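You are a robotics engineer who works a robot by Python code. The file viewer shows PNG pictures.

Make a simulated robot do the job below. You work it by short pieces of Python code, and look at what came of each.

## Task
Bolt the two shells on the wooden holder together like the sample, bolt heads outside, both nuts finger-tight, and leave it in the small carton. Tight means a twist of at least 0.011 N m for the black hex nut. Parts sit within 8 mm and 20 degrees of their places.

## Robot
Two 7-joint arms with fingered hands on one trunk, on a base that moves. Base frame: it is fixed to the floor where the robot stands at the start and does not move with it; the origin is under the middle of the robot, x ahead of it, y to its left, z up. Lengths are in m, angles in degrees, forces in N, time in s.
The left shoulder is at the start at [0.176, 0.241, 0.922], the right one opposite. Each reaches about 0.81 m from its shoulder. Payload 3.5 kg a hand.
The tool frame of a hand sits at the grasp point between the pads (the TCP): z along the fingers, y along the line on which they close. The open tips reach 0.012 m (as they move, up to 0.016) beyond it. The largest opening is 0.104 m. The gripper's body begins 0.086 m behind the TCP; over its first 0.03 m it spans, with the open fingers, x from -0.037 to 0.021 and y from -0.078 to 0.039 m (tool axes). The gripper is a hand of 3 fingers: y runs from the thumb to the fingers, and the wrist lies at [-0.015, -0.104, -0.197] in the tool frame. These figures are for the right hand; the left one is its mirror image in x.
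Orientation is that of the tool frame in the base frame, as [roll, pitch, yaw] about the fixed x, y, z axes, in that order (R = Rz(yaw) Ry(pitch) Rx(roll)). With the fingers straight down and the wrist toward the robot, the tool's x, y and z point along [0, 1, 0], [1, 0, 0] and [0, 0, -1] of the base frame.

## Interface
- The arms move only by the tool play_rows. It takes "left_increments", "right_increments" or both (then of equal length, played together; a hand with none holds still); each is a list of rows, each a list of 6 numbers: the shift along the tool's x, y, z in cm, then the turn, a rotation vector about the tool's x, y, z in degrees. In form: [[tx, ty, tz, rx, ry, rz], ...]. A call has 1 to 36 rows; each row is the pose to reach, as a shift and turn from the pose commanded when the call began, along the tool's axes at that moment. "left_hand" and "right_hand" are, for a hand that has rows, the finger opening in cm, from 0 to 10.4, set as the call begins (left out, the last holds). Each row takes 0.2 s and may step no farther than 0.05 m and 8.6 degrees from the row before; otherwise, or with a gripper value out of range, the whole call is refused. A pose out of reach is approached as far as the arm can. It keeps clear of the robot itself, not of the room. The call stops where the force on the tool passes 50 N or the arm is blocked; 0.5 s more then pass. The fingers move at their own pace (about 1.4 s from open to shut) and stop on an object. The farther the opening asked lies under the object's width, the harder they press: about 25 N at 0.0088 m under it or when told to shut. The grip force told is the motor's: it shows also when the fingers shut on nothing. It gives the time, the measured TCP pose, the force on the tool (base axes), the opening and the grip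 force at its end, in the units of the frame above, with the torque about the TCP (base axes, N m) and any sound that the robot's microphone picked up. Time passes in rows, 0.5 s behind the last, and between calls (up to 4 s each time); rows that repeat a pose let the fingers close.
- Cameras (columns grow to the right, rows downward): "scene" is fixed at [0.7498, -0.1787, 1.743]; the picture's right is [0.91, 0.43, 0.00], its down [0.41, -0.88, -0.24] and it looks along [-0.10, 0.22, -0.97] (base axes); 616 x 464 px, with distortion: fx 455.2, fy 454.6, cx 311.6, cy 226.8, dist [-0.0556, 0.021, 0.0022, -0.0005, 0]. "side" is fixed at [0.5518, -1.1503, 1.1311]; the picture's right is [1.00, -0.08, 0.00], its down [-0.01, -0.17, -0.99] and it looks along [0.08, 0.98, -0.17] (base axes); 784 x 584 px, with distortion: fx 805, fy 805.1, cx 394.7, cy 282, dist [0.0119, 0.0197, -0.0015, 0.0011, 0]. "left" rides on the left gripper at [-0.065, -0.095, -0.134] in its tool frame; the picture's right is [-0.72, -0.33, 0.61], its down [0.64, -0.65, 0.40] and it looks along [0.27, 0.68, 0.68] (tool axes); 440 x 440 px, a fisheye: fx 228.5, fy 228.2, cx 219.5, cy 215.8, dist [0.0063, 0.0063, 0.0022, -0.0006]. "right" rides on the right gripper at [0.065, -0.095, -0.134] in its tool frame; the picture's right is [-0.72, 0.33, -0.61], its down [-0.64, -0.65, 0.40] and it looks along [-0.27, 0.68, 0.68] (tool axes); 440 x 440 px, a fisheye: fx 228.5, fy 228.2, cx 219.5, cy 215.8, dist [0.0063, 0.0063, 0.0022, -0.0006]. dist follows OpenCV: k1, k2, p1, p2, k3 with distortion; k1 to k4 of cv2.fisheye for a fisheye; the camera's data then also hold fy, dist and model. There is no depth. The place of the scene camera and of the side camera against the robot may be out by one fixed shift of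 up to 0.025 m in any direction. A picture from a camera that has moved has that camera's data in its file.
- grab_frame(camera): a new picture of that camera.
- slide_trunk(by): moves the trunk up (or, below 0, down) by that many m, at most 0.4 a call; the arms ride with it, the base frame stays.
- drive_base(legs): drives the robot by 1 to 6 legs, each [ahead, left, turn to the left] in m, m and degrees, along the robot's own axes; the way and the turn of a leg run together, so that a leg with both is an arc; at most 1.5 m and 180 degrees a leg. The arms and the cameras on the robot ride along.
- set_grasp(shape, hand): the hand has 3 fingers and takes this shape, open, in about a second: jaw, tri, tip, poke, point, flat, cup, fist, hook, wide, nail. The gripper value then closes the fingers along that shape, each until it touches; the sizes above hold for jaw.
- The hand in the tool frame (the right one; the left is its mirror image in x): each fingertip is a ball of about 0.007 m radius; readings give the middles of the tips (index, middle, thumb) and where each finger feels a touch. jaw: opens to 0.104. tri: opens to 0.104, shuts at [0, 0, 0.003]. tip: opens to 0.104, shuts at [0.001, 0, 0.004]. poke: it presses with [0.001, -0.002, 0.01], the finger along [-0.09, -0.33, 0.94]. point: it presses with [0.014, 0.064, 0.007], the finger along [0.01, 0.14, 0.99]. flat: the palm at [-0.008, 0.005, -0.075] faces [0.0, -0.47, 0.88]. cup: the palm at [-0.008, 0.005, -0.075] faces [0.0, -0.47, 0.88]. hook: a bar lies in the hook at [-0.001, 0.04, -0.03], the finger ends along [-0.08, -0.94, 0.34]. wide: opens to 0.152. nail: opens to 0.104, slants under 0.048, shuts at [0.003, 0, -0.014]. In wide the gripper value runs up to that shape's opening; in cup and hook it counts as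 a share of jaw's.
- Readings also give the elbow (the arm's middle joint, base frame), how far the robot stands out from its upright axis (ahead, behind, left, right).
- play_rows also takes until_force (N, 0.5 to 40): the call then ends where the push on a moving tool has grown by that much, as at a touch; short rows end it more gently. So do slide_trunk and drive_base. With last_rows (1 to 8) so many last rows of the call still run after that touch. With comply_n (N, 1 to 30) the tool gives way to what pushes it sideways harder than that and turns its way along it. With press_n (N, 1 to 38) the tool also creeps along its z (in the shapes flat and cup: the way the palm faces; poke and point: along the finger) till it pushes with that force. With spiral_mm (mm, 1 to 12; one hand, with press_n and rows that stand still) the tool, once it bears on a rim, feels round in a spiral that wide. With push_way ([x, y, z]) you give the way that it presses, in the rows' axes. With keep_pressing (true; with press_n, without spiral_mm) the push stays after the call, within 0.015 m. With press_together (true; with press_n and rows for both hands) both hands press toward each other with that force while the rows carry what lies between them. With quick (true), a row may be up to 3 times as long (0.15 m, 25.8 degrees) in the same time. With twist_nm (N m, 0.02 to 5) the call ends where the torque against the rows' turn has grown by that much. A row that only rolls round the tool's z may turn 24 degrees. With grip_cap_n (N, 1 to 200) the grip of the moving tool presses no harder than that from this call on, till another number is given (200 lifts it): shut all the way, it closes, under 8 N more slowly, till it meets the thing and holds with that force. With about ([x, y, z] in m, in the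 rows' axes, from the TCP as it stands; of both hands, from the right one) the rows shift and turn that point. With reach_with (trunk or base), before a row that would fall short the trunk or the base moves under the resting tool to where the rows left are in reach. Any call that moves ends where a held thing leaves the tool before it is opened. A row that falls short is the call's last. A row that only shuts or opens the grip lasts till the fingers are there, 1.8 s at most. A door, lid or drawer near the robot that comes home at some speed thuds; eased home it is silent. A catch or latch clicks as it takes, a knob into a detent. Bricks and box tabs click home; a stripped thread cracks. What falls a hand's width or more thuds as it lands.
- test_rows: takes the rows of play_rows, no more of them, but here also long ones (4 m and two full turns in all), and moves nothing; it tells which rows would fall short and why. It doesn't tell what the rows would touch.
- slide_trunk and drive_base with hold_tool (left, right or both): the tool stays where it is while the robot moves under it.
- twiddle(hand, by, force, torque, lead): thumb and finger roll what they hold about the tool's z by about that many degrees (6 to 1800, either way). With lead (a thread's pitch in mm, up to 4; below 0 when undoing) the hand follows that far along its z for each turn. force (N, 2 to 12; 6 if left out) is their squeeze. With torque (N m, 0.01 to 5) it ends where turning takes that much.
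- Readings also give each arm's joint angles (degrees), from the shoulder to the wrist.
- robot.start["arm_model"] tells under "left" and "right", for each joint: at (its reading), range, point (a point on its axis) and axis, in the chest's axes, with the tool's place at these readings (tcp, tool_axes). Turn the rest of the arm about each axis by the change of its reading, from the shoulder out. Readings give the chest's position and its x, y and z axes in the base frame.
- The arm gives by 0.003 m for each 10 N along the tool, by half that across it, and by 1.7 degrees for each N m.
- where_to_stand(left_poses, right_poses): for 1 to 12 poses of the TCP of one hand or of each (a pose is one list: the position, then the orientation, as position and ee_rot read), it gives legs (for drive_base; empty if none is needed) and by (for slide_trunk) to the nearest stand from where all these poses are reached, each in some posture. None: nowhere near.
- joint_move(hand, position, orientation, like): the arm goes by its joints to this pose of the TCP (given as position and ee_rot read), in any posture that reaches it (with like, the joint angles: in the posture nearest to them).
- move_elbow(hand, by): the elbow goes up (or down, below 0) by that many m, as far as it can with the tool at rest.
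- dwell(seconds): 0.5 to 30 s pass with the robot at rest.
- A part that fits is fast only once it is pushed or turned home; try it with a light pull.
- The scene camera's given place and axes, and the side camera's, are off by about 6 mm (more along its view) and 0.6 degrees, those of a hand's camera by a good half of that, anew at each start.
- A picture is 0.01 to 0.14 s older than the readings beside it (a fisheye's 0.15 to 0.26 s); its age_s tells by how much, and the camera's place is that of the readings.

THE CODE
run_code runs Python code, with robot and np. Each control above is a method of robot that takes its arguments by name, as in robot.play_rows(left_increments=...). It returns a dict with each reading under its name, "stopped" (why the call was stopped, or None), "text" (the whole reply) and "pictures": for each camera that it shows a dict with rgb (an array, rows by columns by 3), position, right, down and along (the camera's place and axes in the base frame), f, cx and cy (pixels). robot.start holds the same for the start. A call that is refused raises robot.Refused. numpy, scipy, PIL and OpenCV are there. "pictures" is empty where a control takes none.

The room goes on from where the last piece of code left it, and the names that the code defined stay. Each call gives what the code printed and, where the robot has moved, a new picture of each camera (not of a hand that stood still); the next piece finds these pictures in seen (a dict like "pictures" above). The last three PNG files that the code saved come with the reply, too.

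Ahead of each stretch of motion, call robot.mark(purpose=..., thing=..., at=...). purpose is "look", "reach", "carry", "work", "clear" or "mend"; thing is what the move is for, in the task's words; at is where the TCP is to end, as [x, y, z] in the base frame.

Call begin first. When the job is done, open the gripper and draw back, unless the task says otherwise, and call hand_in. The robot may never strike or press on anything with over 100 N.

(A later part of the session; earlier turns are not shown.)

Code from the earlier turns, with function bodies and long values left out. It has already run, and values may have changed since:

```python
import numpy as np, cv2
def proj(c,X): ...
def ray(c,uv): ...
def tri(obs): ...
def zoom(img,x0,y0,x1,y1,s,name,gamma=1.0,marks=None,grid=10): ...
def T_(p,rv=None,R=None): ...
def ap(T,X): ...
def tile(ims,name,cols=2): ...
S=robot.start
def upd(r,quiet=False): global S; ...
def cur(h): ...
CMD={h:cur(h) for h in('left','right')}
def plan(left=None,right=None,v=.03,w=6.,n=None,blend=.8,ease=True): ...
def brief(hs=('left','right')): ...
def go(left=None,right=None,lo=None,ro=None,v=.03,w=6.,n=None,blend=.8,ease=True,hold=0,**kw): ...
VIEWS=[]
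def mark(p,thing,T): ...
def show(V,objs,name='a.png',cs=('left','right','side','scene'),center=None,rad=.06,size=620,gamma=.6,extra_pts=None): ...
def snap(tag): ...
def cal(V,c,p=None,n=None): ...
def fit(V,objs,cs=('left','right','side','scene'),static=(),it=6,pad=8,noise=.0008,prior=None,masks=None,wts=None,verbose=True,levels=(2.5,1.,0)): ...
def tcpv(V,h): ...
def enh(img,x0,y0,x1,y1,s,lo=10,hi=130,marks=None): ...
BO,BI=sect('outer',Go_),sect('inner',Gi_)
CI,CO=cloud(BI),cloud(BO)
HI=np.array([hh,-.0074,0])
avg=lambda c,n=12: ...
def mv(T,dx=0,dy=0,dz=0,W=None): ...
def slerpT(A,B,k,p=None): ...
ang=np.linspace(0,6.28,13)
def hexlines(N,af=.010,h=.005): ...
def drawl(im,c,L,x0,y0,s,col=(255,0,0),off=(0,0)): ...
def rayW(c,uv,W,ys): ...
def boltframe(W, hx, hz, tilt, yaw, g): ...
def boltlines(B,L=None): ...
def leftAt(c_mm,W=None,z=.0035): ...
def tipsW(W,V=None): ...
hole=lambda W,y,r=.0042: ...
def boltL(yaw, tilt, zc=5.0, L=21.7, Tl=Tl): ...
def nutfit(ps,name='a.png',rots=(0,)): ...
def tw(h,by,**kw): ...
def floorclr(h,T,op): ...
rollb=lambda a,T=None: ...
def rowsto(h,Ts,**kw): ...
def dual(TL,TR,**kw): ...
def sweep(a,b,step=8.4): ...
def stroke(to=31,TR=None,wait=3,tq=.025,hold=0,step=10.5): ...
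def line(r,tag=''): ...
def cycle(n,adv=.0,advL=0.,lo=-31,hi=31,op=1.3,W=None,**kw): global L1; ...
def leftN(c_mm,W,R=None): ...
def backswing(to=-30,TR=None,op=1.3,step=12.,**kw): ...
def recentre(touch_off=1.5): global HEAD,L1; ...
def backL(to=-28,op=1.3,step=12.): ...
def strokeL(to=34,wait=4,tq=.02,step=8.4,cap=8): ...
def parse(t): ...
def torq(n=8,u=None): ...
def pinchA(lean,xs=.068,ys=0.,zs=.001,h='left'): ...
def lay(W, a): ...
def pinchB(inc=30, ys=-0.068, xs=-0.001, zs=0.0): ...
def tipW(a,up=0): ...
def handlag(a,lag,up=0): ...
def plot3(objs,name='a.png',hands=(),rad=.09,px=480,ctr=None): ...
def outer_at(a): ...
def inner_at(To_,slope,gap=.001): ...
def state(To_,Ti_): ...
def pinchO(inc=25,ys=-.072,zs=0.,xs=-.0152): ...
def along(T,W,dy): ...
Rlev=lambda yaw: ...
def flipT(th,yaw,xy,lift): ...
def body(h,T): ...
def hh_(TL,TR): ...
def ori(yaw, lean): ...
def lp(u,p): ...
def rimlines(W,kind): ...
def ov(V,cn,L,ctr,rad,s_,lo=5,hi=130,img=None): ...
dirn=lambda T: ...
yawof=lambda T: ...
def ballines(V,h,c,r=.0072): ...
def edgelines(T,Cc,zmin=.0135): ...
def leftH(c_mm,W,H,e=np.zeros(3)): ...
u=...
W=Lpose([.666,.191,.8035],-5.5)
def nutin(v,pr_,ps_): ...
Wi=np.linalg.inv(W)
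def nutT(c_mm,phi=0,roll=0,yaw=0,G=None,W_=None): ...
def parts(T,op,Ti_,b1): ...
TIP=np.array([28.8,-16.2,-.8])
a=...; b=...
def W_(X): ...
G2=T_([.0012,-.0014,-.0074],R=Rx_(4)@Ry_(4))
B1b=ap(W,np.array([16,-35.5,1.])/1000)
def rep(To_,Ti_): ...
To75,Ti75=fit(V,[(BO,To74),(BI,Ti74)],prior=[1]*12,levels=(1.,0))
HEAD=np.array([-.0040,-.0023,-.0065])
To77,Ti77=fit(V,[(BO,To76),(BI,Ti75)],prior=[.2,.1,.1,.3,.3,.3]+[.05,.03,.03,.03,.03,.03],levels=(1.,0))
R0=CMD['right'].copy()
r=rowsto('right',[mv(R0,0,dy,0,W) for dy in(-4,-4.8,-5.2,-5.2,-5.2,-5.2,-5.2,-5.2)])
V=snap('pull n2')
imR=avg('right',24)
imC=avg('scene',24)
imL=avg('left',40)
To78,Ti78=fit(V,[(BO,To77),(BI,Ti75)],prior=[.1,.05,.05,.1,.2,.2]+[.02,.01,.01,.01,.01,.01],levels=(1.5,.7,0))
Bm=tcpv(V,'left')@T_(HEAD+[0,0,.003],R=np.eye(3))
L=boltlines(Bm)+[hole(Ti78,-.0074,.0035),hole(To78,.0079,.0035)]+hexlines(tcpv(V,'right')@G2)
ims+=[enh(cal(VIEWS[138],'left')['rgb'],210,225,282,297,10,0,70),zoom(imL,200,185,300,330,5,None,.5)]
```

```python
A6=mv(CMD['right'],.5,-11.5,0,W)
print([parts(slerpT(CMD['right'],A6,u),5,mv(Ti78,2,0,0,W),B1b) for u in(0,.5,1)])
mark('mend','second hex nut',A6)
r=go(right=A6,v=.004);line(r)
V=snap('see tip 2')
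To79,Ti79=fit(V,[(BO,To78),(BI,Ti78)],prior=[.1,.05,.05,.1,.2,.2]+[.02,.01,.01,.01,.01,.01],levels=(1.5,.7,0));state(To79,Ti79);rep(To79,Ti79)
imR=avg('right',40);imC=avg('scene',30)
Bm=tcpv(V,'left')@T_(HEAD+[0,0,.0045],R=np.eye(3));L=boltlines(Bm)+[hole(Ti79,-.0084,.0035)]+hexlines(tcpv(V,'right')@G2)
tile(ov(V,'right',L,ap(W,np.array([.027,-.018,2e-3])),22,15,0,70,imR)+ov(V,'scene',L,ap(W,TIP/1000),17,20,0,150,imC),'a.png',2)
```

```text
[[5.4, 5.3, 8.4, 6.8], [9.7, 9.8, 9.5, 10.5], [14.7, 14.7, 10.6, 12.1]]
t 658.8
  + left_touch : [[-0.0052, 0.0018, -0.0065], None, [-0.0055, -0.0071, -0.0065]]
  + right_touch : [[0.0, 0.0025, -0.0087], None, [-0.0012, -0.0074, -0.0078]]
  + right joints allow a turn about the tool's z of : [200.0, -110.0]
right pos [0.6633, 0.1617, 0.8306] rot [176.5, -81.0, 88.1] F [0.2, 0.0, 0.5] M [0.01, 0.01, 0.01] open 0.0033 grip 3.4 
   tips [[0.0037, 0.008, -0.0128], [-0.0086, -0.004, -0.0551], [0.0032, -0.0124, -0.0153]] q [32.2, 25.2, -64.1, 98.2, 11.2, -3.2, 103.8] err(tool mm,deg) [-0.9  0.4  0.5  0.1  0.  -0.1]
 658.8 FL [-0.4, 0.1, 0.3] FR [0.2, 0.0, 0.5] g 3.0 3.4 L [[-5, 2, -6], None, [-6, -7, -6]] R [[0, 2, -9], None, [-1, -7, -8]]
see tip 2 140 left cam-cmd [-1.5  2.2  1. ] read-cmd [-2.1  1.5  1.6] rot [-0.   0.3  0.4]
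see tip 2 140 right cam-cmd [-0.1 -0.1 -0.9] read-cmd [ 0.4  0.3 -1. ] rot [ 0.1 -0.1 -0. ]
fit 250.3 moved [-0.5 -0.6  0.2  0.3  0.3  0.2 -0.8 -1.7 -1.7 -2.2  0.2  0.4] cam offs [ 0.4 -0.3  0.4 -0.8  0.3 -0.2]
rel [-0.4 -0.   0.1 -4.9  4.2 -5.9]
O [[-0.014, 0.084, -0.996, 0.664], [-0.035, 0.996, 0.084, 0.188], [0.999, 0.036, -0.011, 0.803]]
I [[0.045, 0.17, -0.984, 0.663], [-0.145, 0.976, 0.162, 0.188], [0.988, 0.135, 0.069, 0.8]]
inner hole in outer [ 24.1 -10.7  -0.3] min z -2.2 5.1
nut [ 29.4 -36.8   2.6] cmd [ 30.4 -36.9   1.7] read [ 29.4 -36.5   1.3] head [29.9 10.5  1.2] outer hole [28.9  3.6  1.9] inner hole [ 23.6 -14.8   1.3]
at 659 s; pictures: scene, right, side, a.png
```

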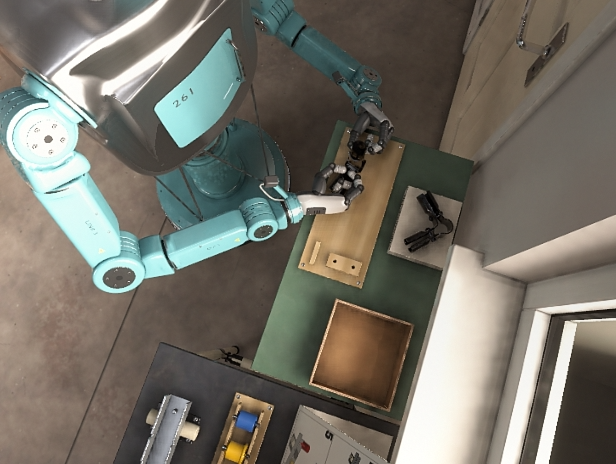

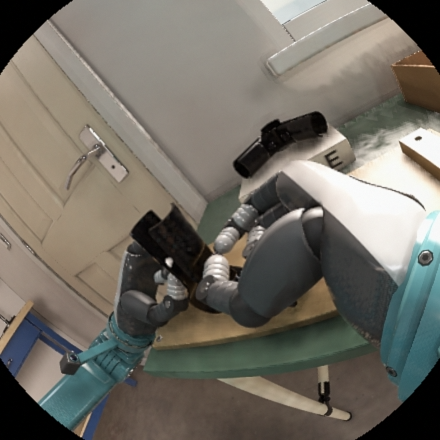

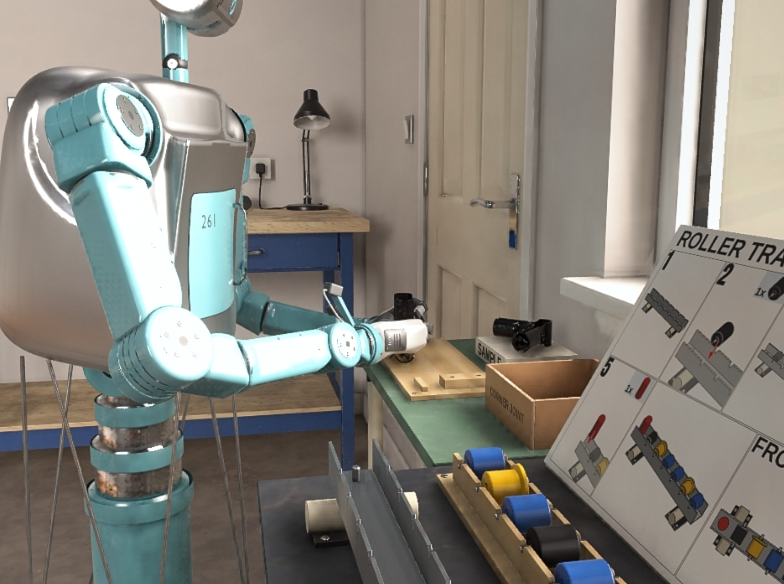

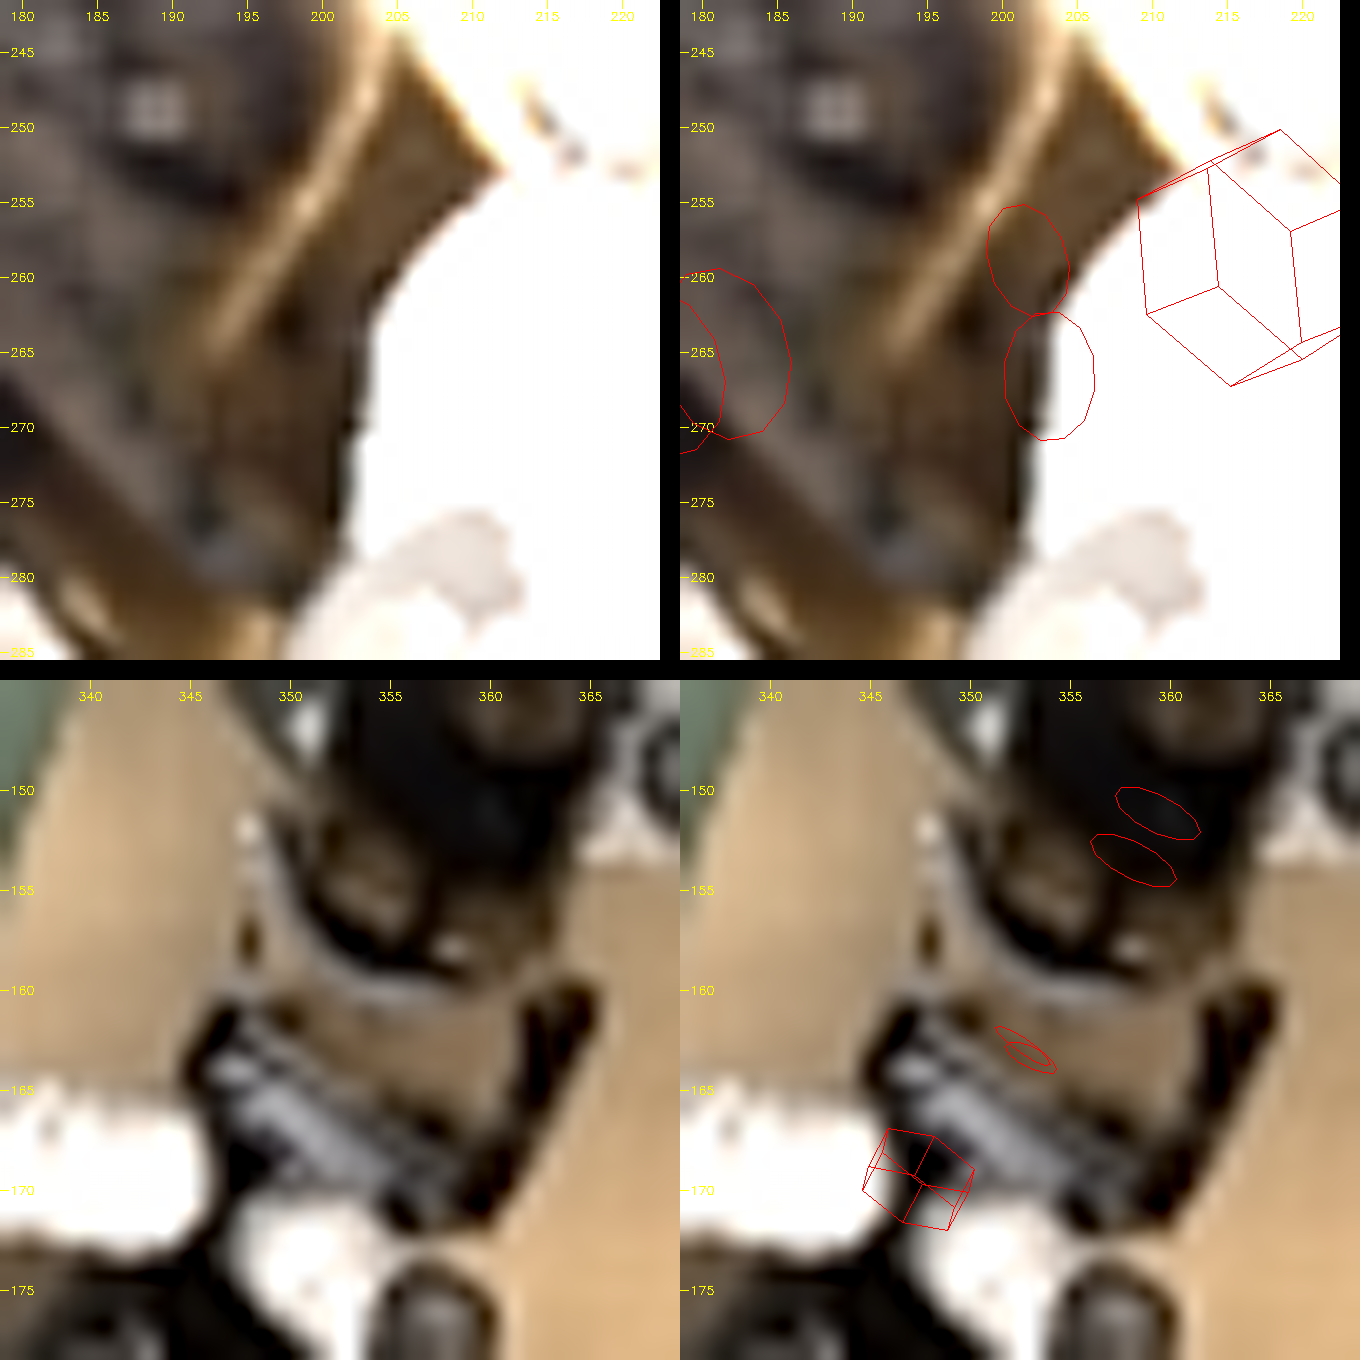

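```python
print(S['t'], len(VIEWS))
A7=mv(CMD['right'],0,-8,-1.5,W)
print([parts(slerpT(CMD['right'],A7,u),5,mv(Ti79,2,0,0,W),B1b) for u in(0,.5,1)],floorclr('right',A7,5))
mark('look','hole of the inner shell',A7)
r=go(right=A7,v=.004);line(r)
V=snap('see hole')
To80,Ti80=fit(V,[(BO,To79),(BI,Ti79)],prior=[.1,.05,.05,.1,.2,.2]+[.02,.01,.01,.01,.01,.01],levels=(1.5,.7,0));state(To80,Ti80);rep(To80,Ti80)
imR=avg('right',40);imC=avg('scene',30)
Bm=tcpv(V,'left')@T_(HEAD+[0,0,.0045],R=np.eye(3));L=boltlines(Bm)+[hole(Ti80,-.0084,.0035)]+hexlines(tcpv(V,'right')@G2)
tile(ov(V,'right',L,ap(W,np.array([.027,-.018,2e-3])),22,15,0,70,imR)+ov(V,'scene',L,ap(W,TIP/1000),17,20,0,150,imC),'a.png',2)
```

```text
658.8 141
[[12.3, 13.7, 11.1, 12.1], [16.2, 17.1, 11.9, 13.4], [20.2, 17.3, 12.7, 15.2]] 27.5
t 660.1
  + left_touch : [[-0.0053, 0.0026, -0.0065], None, [-0.0049, -0.0071, -0.0076]]
  + right_touch : [[0.0, 0.0039, -0.0078], None, [-0.0018, -0.0066, -0.0074]]
  + right joints allow a turn about the tool's z of : [200.0, -110.0]
right pos [0.6642, 0.1527, 0.8314] rot [177.1, -81.0, 87.4] F [0.6, 0.0, 0.0] M [0.03, 0.02, 0.01] open 0.0033 grip 2.8 
   tips [[0.0037, 0.008, -0.0128], [-0.0086, -0.004, -0.0551], [0.0032, -0.0124, -0.0153]] q [32.8, 26.6, -64.3, 98.6, 11.8, -2.6, 104.2] err(tool mm,deg) [-0.3  0.6 -0.5  0.  -0.  -0. ]
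 660.1 FL [-1.1, 1.0, -0.7] FR [0.6, 0.0, 0.0] g 3.0 2.8 L [[-5, 3, -6], None, [-5, -7, -8]] R [[0, 4, -8], None, [-2, -7, -7]]
see hole 141 left cam-cmd [-1.5  2.3  1. ] read-cmd [-2.1  1.6  1.7] rot [-0.   0.3  0.4]
see hole 141 right cam-cmd [ 0.1  0.  -1.4] read-cmd [ 0.6 -0.6 -0.2] rot [ 0.2 -0.2 -0.1]
fit 266.4 moved [ 0.1 -0.3 -0.   0.4 -0.1  0.3  0.1 -0.1 -0.2 -0.3 -0.8  0.6] cam offs [ 0.3 -0.5  0.5 -0.6  0.5 -0.2]
rel [-0.4 -0.   0.  -5.8  3.4 -5.5]
O [[-0.015, 0.075, -0.997, 0.664], [-0.028, 0.997, 0.075, 0.188], [0.999, 0.029, -0.013, 0.803]]
I [[0.031, 0.176, -0.984, 0.664], [-0.13, 0.977, 0.171, 0.187], [0.991, 0.122, 0.054, 0.799]]
inner hole in outer [ 23.9 -10.5  -0.5] min z -1.7 6.0
nut [ 28.9 -44.5   0.7] cmd [ 30.4 -44.9   0.2] read [ 30.2 -45.4  -0.5] head [29.9 10.5  1.3] outer hole [28.8  3.4  2. ] inner hole [ 23.4 -14.8   1. ]
at 660 s; pictures: scene, right, side, a.png
```

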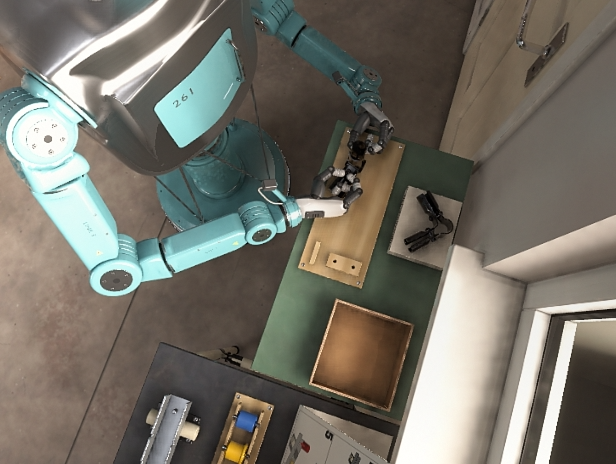

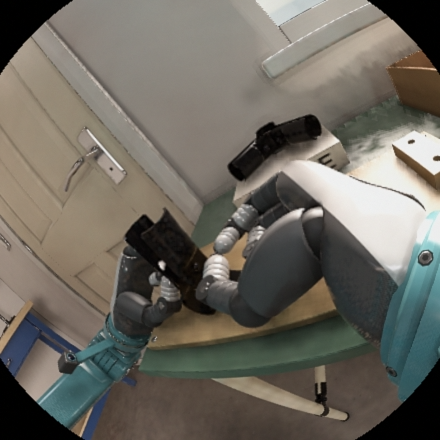

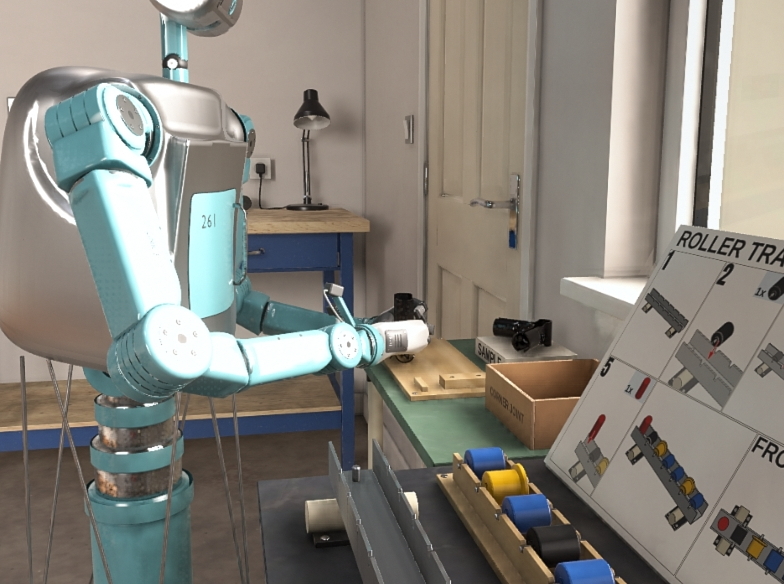

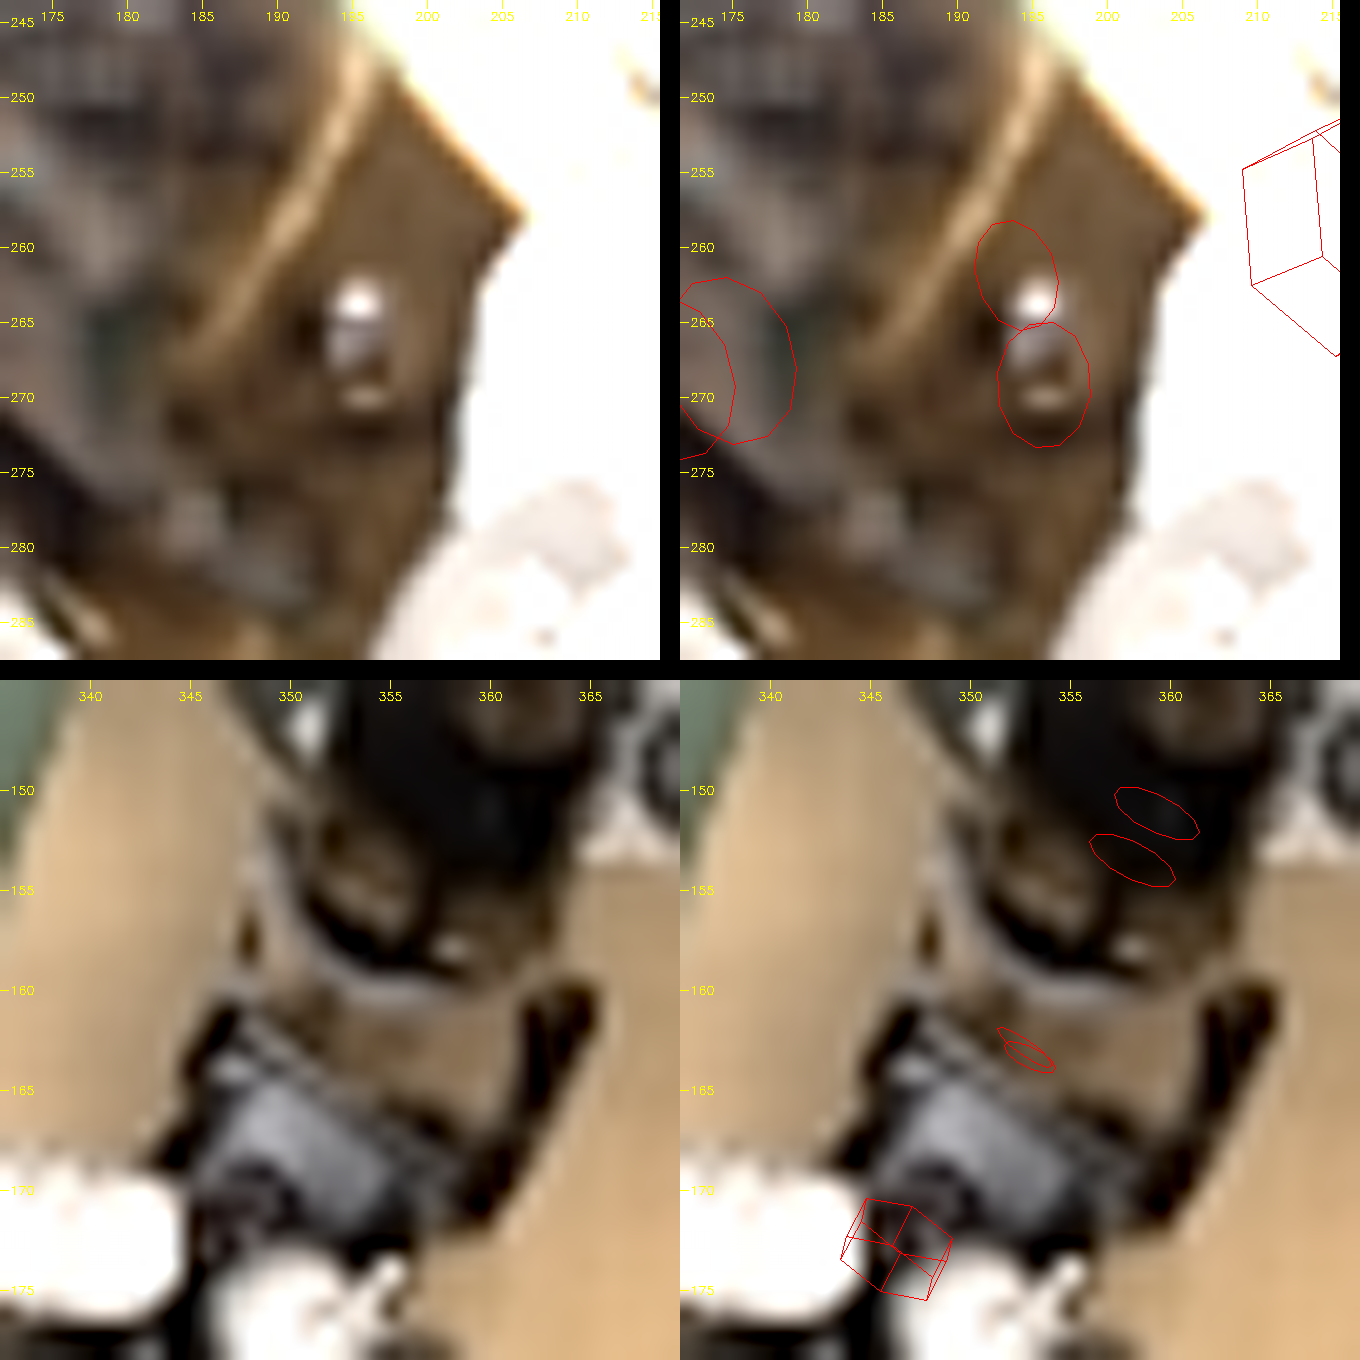

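```python
cR=cal(V,'right');cC=cal(V,'scene')
print(rayW(cR,(195.4,266.5),W,[-14.5,-16,-17.5,-19,-20.5]))
def rayX(c,uv,xs):
    o,d=ray(c,uv);o=ap(Wi,o);d=Wi[:3,:3]@d
    return [((o+d*(x/1000-o[0])/d[0])*1000).round(1).tolist() for x in xs]
for uv in((347.5,161.8),(360,168.6),(353.7,165.2)):print(uv,rayX(cC,uv,[4,7,10]))
# model edges of the inner near the corner
M=CI[(CI[:,0]>.005)&(CI[:,0]<.05)&(CI[:,1]>-.02)]
for x in(8,12,20,28,32,34,36,38,40,42,46):
    s=M[abs(M[:,0]*1000-x)<.7];print(x,'z',(s[:,2].min()*1000).round(1),(s[:,2].max()*1000).round(1),'ymin at z=0,5,9',[ (s[abs(abs(s[:,2])*1000-z)<1][:,1].min()*1000).round(1) for z in(0,5,9)])
a=enh(imR,150,195,230,295,11,0,110);b=a.copy()
Pm=ap(Ti80,CI[::3]);u=((proj(cR,Pm)-[150,195]+.5)*11).astype(int)
E=ap(Ti80,CI[(abs(CI[:,0]-.036)<.0004)|(abs(CI[:,0]-.040)<.0004)|(CI[:,0]>.0815)]);u=((proj(cR,E)-[150,195]+.5)*11).astype(int)
for p in u:cv2.circle(b,(int(p[0]),int(p[1])),1,(255,0,0),-1)
tile([a,b],'a.png',2)
```

```text
[[24.0, -14.5, -1.3], [24.9, -16.0, -0.3], [25.8, -17.5, 0.6], [26.7, -19.0, 1.6], [27.6, -20.5, 2.6]]
(347.5, 161.8) [[4.0, -12.0, 14.5], [7.0, -13.2, 14.1], [10.0, -14.3, 13.7]]
(360, 168.6) [[4.0, -11.8, -16.5], [7.0, -12.9, -16.8], [10.0, -14.0, -17.1]]
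(353.7, 165.2) [[4.0, -12.0, -0.9], [7.0, -13.1, -1.3], [10.0, -14.2, -1.6]]
8 z -14.6 14.6 ymin at z=0,5,9 [np.float64(-19.6), np.float64(-19.8), np.float64(-19.9)]
12 z -14.6 14.6 ymin at z=0,5,9 [np.float64(-12.6), np.float64(-12.6), np.float64(-12.6)]
20 z -14.6 14.6 ymin at z=0,5,9 [np.float64(-8.4), np.float64(-8.4), np.float64(-8.4)]
Traceback (most recent call last):
  File "code314", line 11, in <module>
    s=M[abs(M[:,0]*1000-x)<.7];print(x,'z',(s[:,2].min()*1000).round(1),(s[:,2].max()*1000).round(1),'ymin at z=0,5,9',[ (s[abs(abs(s[:,2])*1000-z)<1][:,1].min()*1000).round(1) for z in(0,5,9)])
                                                                                                                          ~~~~~~~~~~~~~~~~~~~~~~~~~~~~~~~~~~~~~^^
ValueError: zero-size array to reduction operation minimum which has no identity
at 660 s; pictures: none, as the robot has not moved
```

```python
TIP=np.array([25.6,-17.3,.4])
Tir=mv(Ti80,1.9,0,-.6,W);print('hole',W_(ap(Tir,HI)))
X,e=tri([(cal(VIEWS[139],'right'),(238.5,267)),(cal(VIEWS[139],'scene'),(349,173))]);print('b1 end',W_(X),e)
B1c=ap(Tir,np.array([.0164,-.0300,0]));print('b1 model',W_(B1c))
print('index, thumb, middle, bolt1 | floor')
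for phi in(-1,1,3,5,9):
    print(phi,[(parts(nutT(TIP+[0,-2.5,0],phi,rl),5,Tir,B1c),floorclr('right',nutT(TIP+[0,-2.5,0],phi,rl),5)) for rl in(-6,0,6)])
T=nutT(TIP+[0,-2.5,0],2,0)
plot3([ap(To80,CO),ap(Tir,CI),np.array([B1c,ap(W,TIP/1000)])],'a.png',[('right',T,5)],rad=.06,px=620,ctr=ap(W,np.array([.025,-.04,0])))
show(V,[ap(To80,BO),ap(Ti80,BI)],'b.png',rad=.075,size=700)
```

```text
hole [ 25.3 -14.8   0.4]
b1 end [ 13.3 -34.4  -1.1] [array([ 2.5, -0.9]), array([-0. , -0.9])]
b1 model [ 10.4 -35.6   2.8]
index, thumb, middle, bolt1 | floor
-1 [([2.1, 3.6, 0.9, 1.8], -2.1), ([2.2, 3.5, 0.3, 0.9], 2.4), ([2.3, 3.4, -0.1, 0.1], 7.0)]
1 [([2.0, 3.6, 1.8, 2.5], 2.0), ([2.1, 3.4, 1.3, 1.6], 6.5), ([2.2, 3.3, 0.9, 0.8], 11.1)]
3 [([1.8, 3.6, 2.9, 3.2], 6.2), ([2.0, 3.4, 2.3, 2.3], 10.6), ([2.2, 3.1, 1.9, 1.6], 15.2)]
5 [([1.7, 3.5, 3.9, 3.9], 10.3), ([1.9, 3.3, 3.4, 3.1], 14.7), ([2.1, 3.0, 2.8, 2.3], 18.2)]
9 [([1.4, 3.4, 5.8, 5.3], 18.7), ([1.6, 3.0, 5.1, 4.5], 23.1), ([1.9, 2.7, 4.6, 3.9], 23.1)]
at 660 s; pictures: a.png, b.png
```

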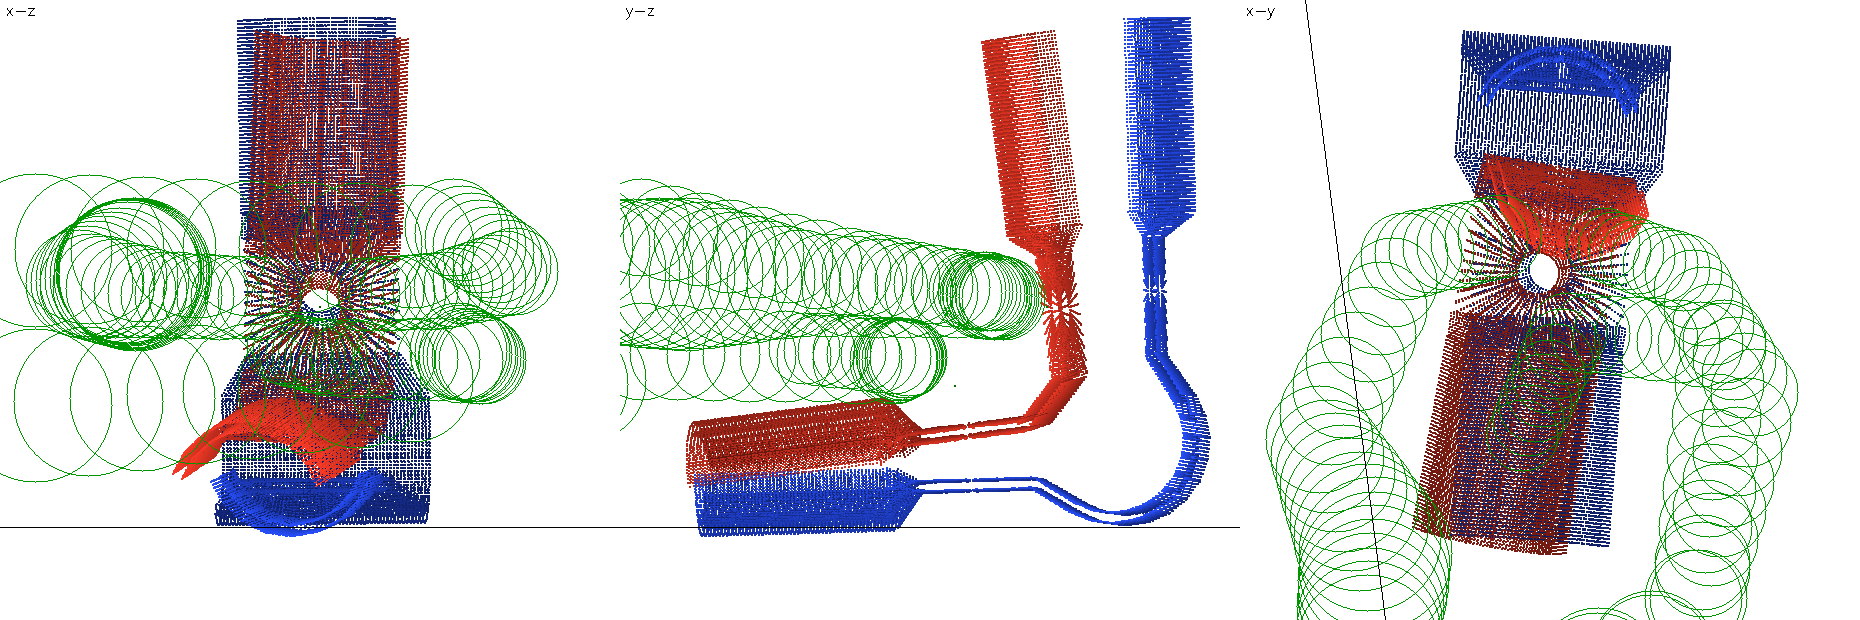

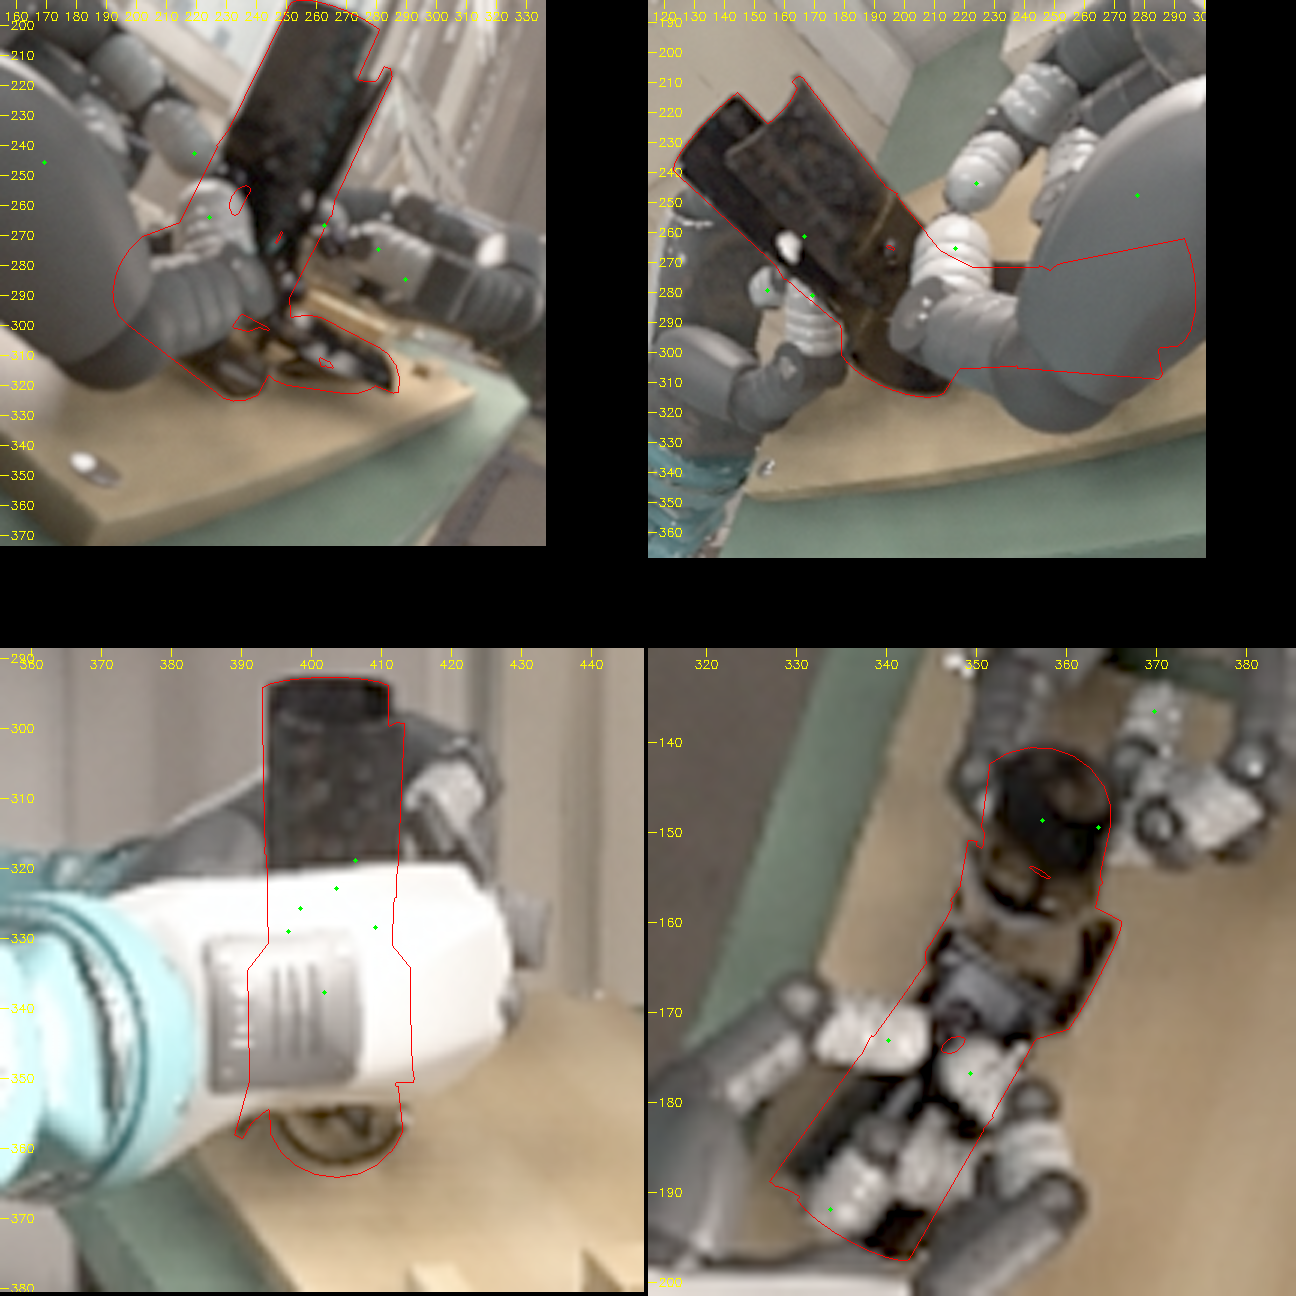

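```python
cR=cal(V,'right');o,d=ray(cR,(195.4,266.5));oW=ap(Wi,o);dW=Wi[:3,:3]@d
TIPw=ap(W,oW+dW*(-.0173-oW[1])/dW[1]);print(W_(TIPw));V141=V
wp=[nutT([29.6,-35,0.],5,0),nutT([27.3,-27,-.3],3,0)]
Pn=plan(right=wp,v=.004,w=2)['right'];print([parts(mv(T,-1.5,0,.7,W),5,Tir,ap(W,np.array([.0133,-.0344,-.001]))) for T in Pn])
mark('mend','second hex nut',wp[-1])
r=go(right=wp,v=.004,w=2);line(r)
V=snap('near tip 2')
To81,Ti81=fit(V,[(BO,To80),(BI,Ti80)],prior=[1]*12,levels=(1.,0));rep(To81,Ti81)
imR=avg('right',24);imC=avg('scene',24)
L=[ap(T_(TIPw,R=W[:3,:3]),np.c_[.003*np.cos(ang),0*ang,.003*np.sin(ang)])]+hexlines(tcpv(V,'right')@G2)
print('tip in tool',(ap(np.linalg.inv(tcpv(V,'right')),TIPw)*1000).round(1))
tile(ov(V,'right',L,ap(W,np.array([.027,-.018,0])),28,12,0,110,imR)+ov(V,'scene',L,ap(W,TIP/1000),17,20,0,150,imC),'a.png',2)
show(V,[ap(To81,BO),ap(Ti81,BI)],'b.png',rad=.075,size=700)
```

```text
[ 25.7 -17.3   0.5]
[[18.8, 15.6, 9.8, 16.2], [16.5, 15.2, 8.6, 14.4], [14.0, 15.1, 7.4, 12.7], [11.6, 12.8, 6.0, 11.2], [9.6, 10.8, 4.6, 9.8], [8.0, 9.2, 3.1, 8.0], [7.4, 8.5, 2.4, 6.4]]
t 661.7
  + left_touch : [[-0.0056, 0.0014, -0.0074], None, [-0.0054, -0.0071, -0.0075]]
  + right_touch : [[-0.0001, 0.0033, -0.0082], None, [-0.0009, -0.0058, -0.0065]]
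  + right joints allow a turn about the tool's z of : [180.0, -80.0]
right pos [0.6656, 0.1713, 0.8302] rot [177.3, -86.8, 87.6] F [-0.7, 0.3, -0.6] M [0.0, -0.02, 0.01] open 0.0033 grip 3.0 
   tips [[0.0037, 0.008, -0.0128], [-0.0086, -0.004, -0.0551], [0.0032, -0.0124, -0.0153]] q [30.8, 22.1, -63.4, 92.9, 12.3, 4.2, 104.0] err(tool mm,deg) [ 1.  -0.2 -0.   0.4 -0.2 -0.2]
 661.7 FL [-0.5, -0.6, -0.4] FR [-0.7, 0.3, -0.6] g 3.1 3.0 L [[-6, 1, -7], None, [-5, -7, -8]] R [[0, 3, -8], None, [-1, -6, -6]]
near tip 2 142 left cam-cmd [-1.5  2.2  1.1] read-cmd [-2.1  1.5  1.6] rot [-0.   0.3  0.4]
near tip 2 142 right cam-cmd [-0.8 -0.2  1.3] read-cmd [-0.2  0.   1. ] rot [ 0.2 -0.3 -0.2]
fit 260.7 moved [ 0.1  0.  -0.  -0.   0.  -0.1  0.   0.1  0.1 -0.  -0.   0. ] cam offs [ 0.4 -0.3  0.3  0.3 -1.2 -2.1]
nut [ 26.5 -28.5   0.1] cmd [ 27.3 -27.   -0.3] read [ 28.3 -27.   -0.1] head [29.8 10.5  1.3] outer hole [28.9  3.4  2. ] inner hole [ 23.4 -14.6   1.1]
tip in tool [ 1.  -1.8  3.8]
at 662 s; pictures: scene, right, side, a.png, b.png
```

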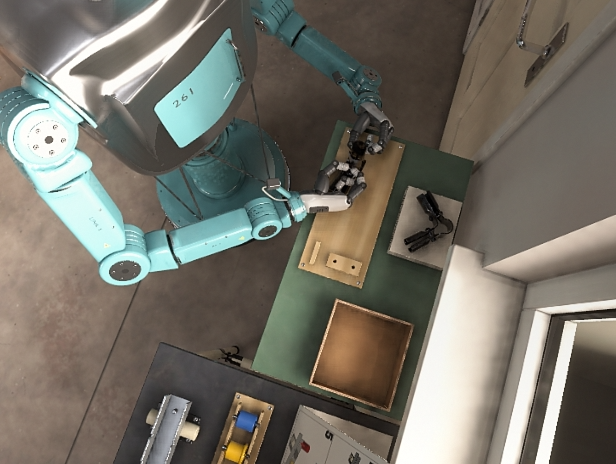

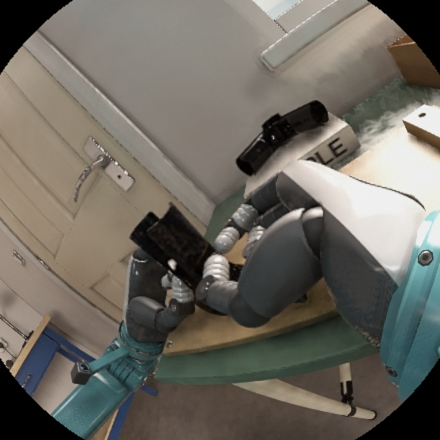

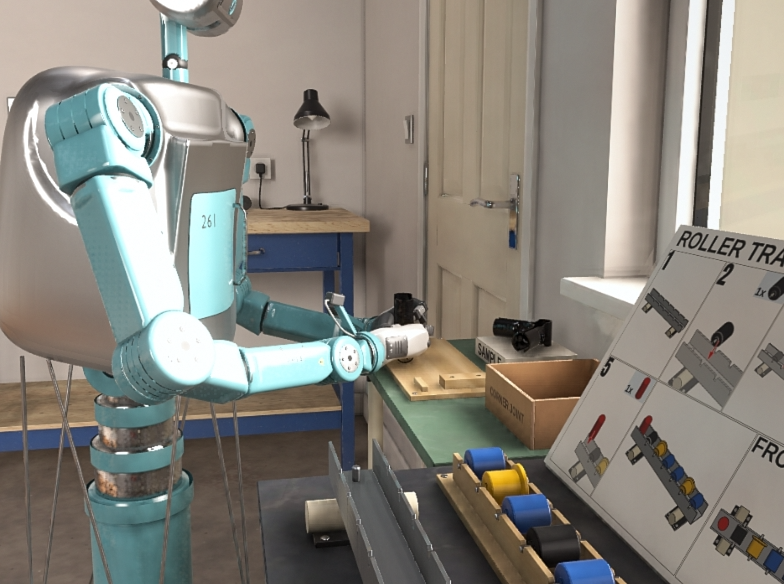

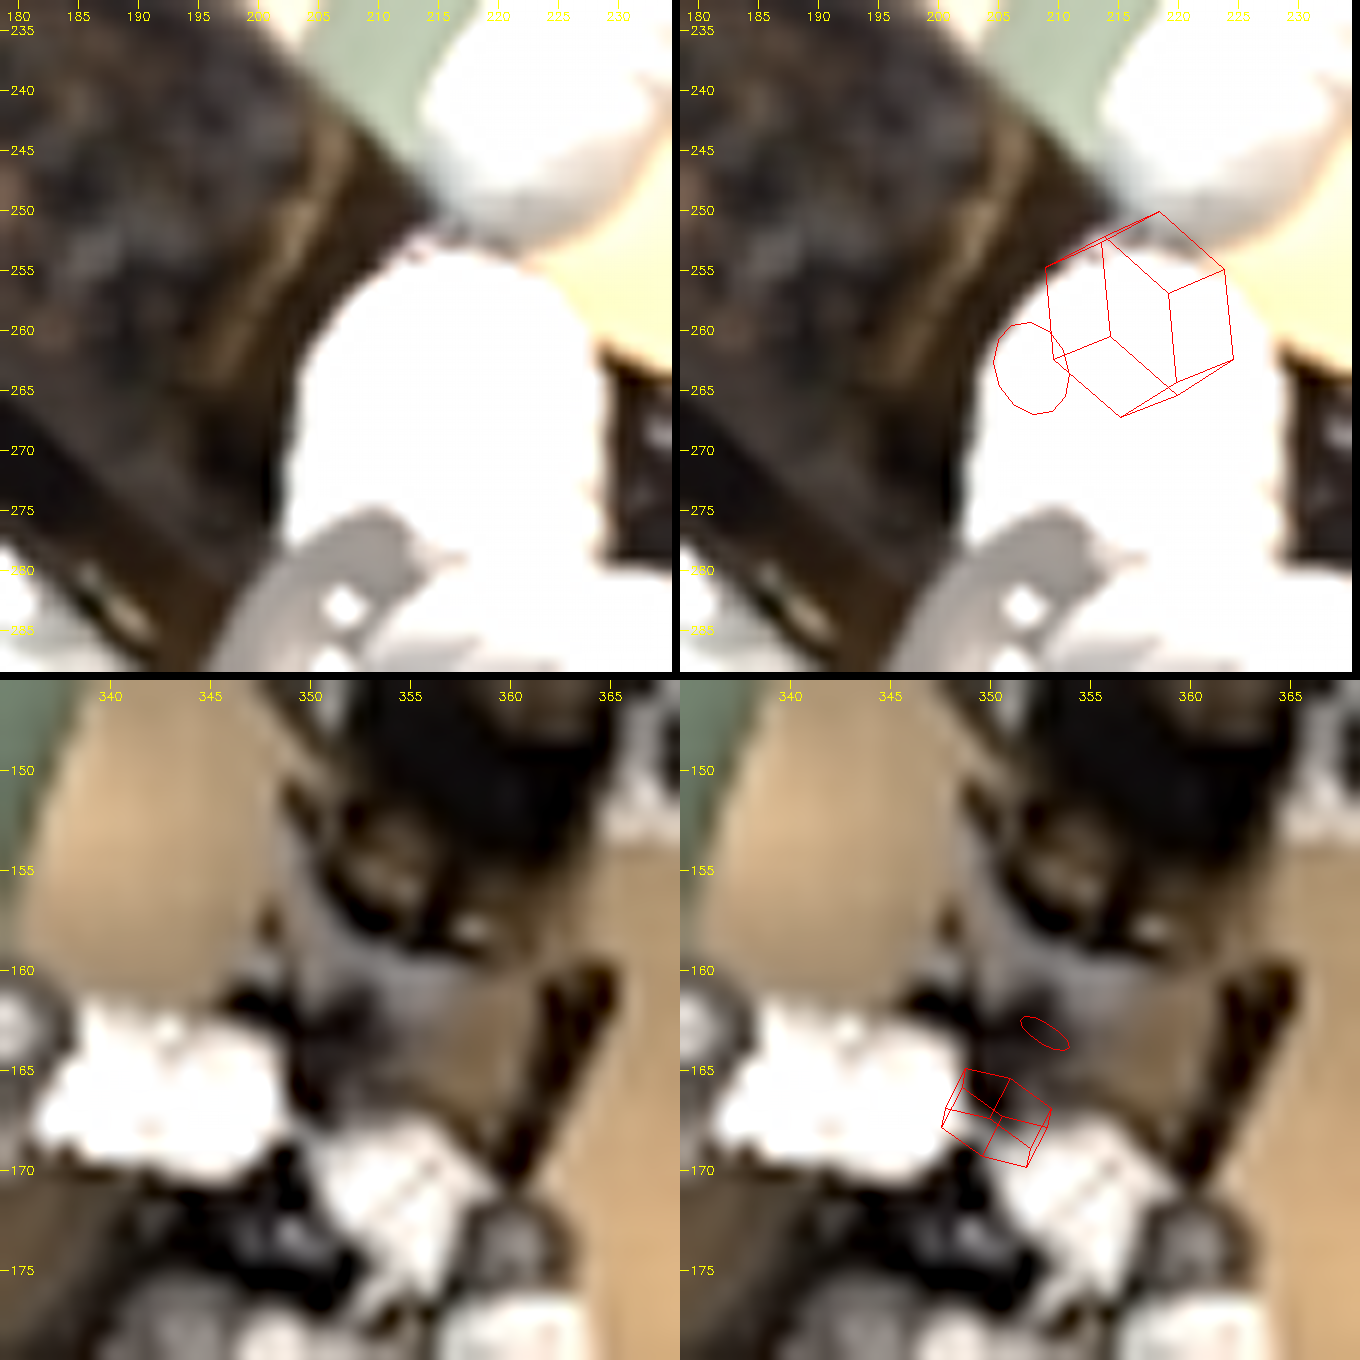

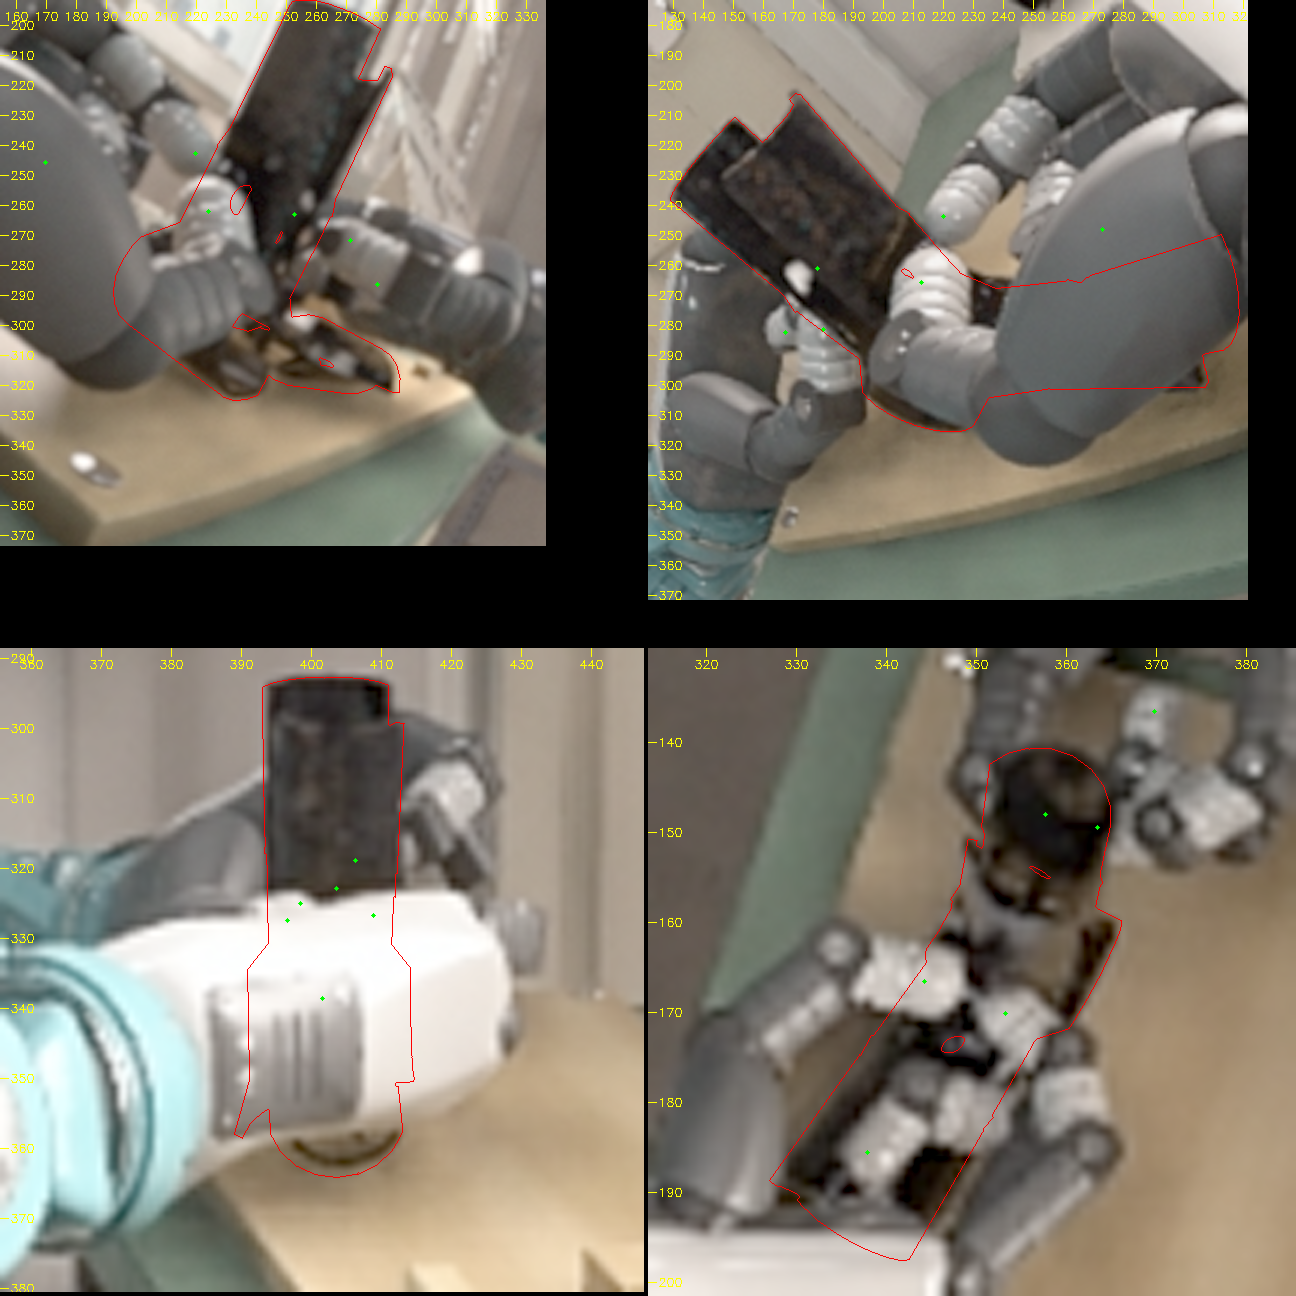

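```python
ims=[]
for v,im in((V141,cal(V141,'left')['rgb']),(V,avg('left',30))):
    c=ap(tcpv(v,'right'),G2[:3,3]);ims+=ov(v,'left',hexlines(tcpv(v,'right')@G2),c,18,18,0,170,im)
tile(ims,'a.png',2)
tile([zoom(imR,200,240,232,272,20,None,.9),drawl(zoom(imR,200,240,232,272,20,None,.9),cal(V,'right'),hexlines(tcpv(V,'right')@G2),200,240,20),zoom(cal(V141,'right')['rgb'],200,240,232,272,20,None,.9),zoom(cal(VIEWS[130],'right')['rgb'],200,240,232,272,20,None,.9)],'b.png',2)
```

```text
at 662 s; pictures: a.png, b.png
```

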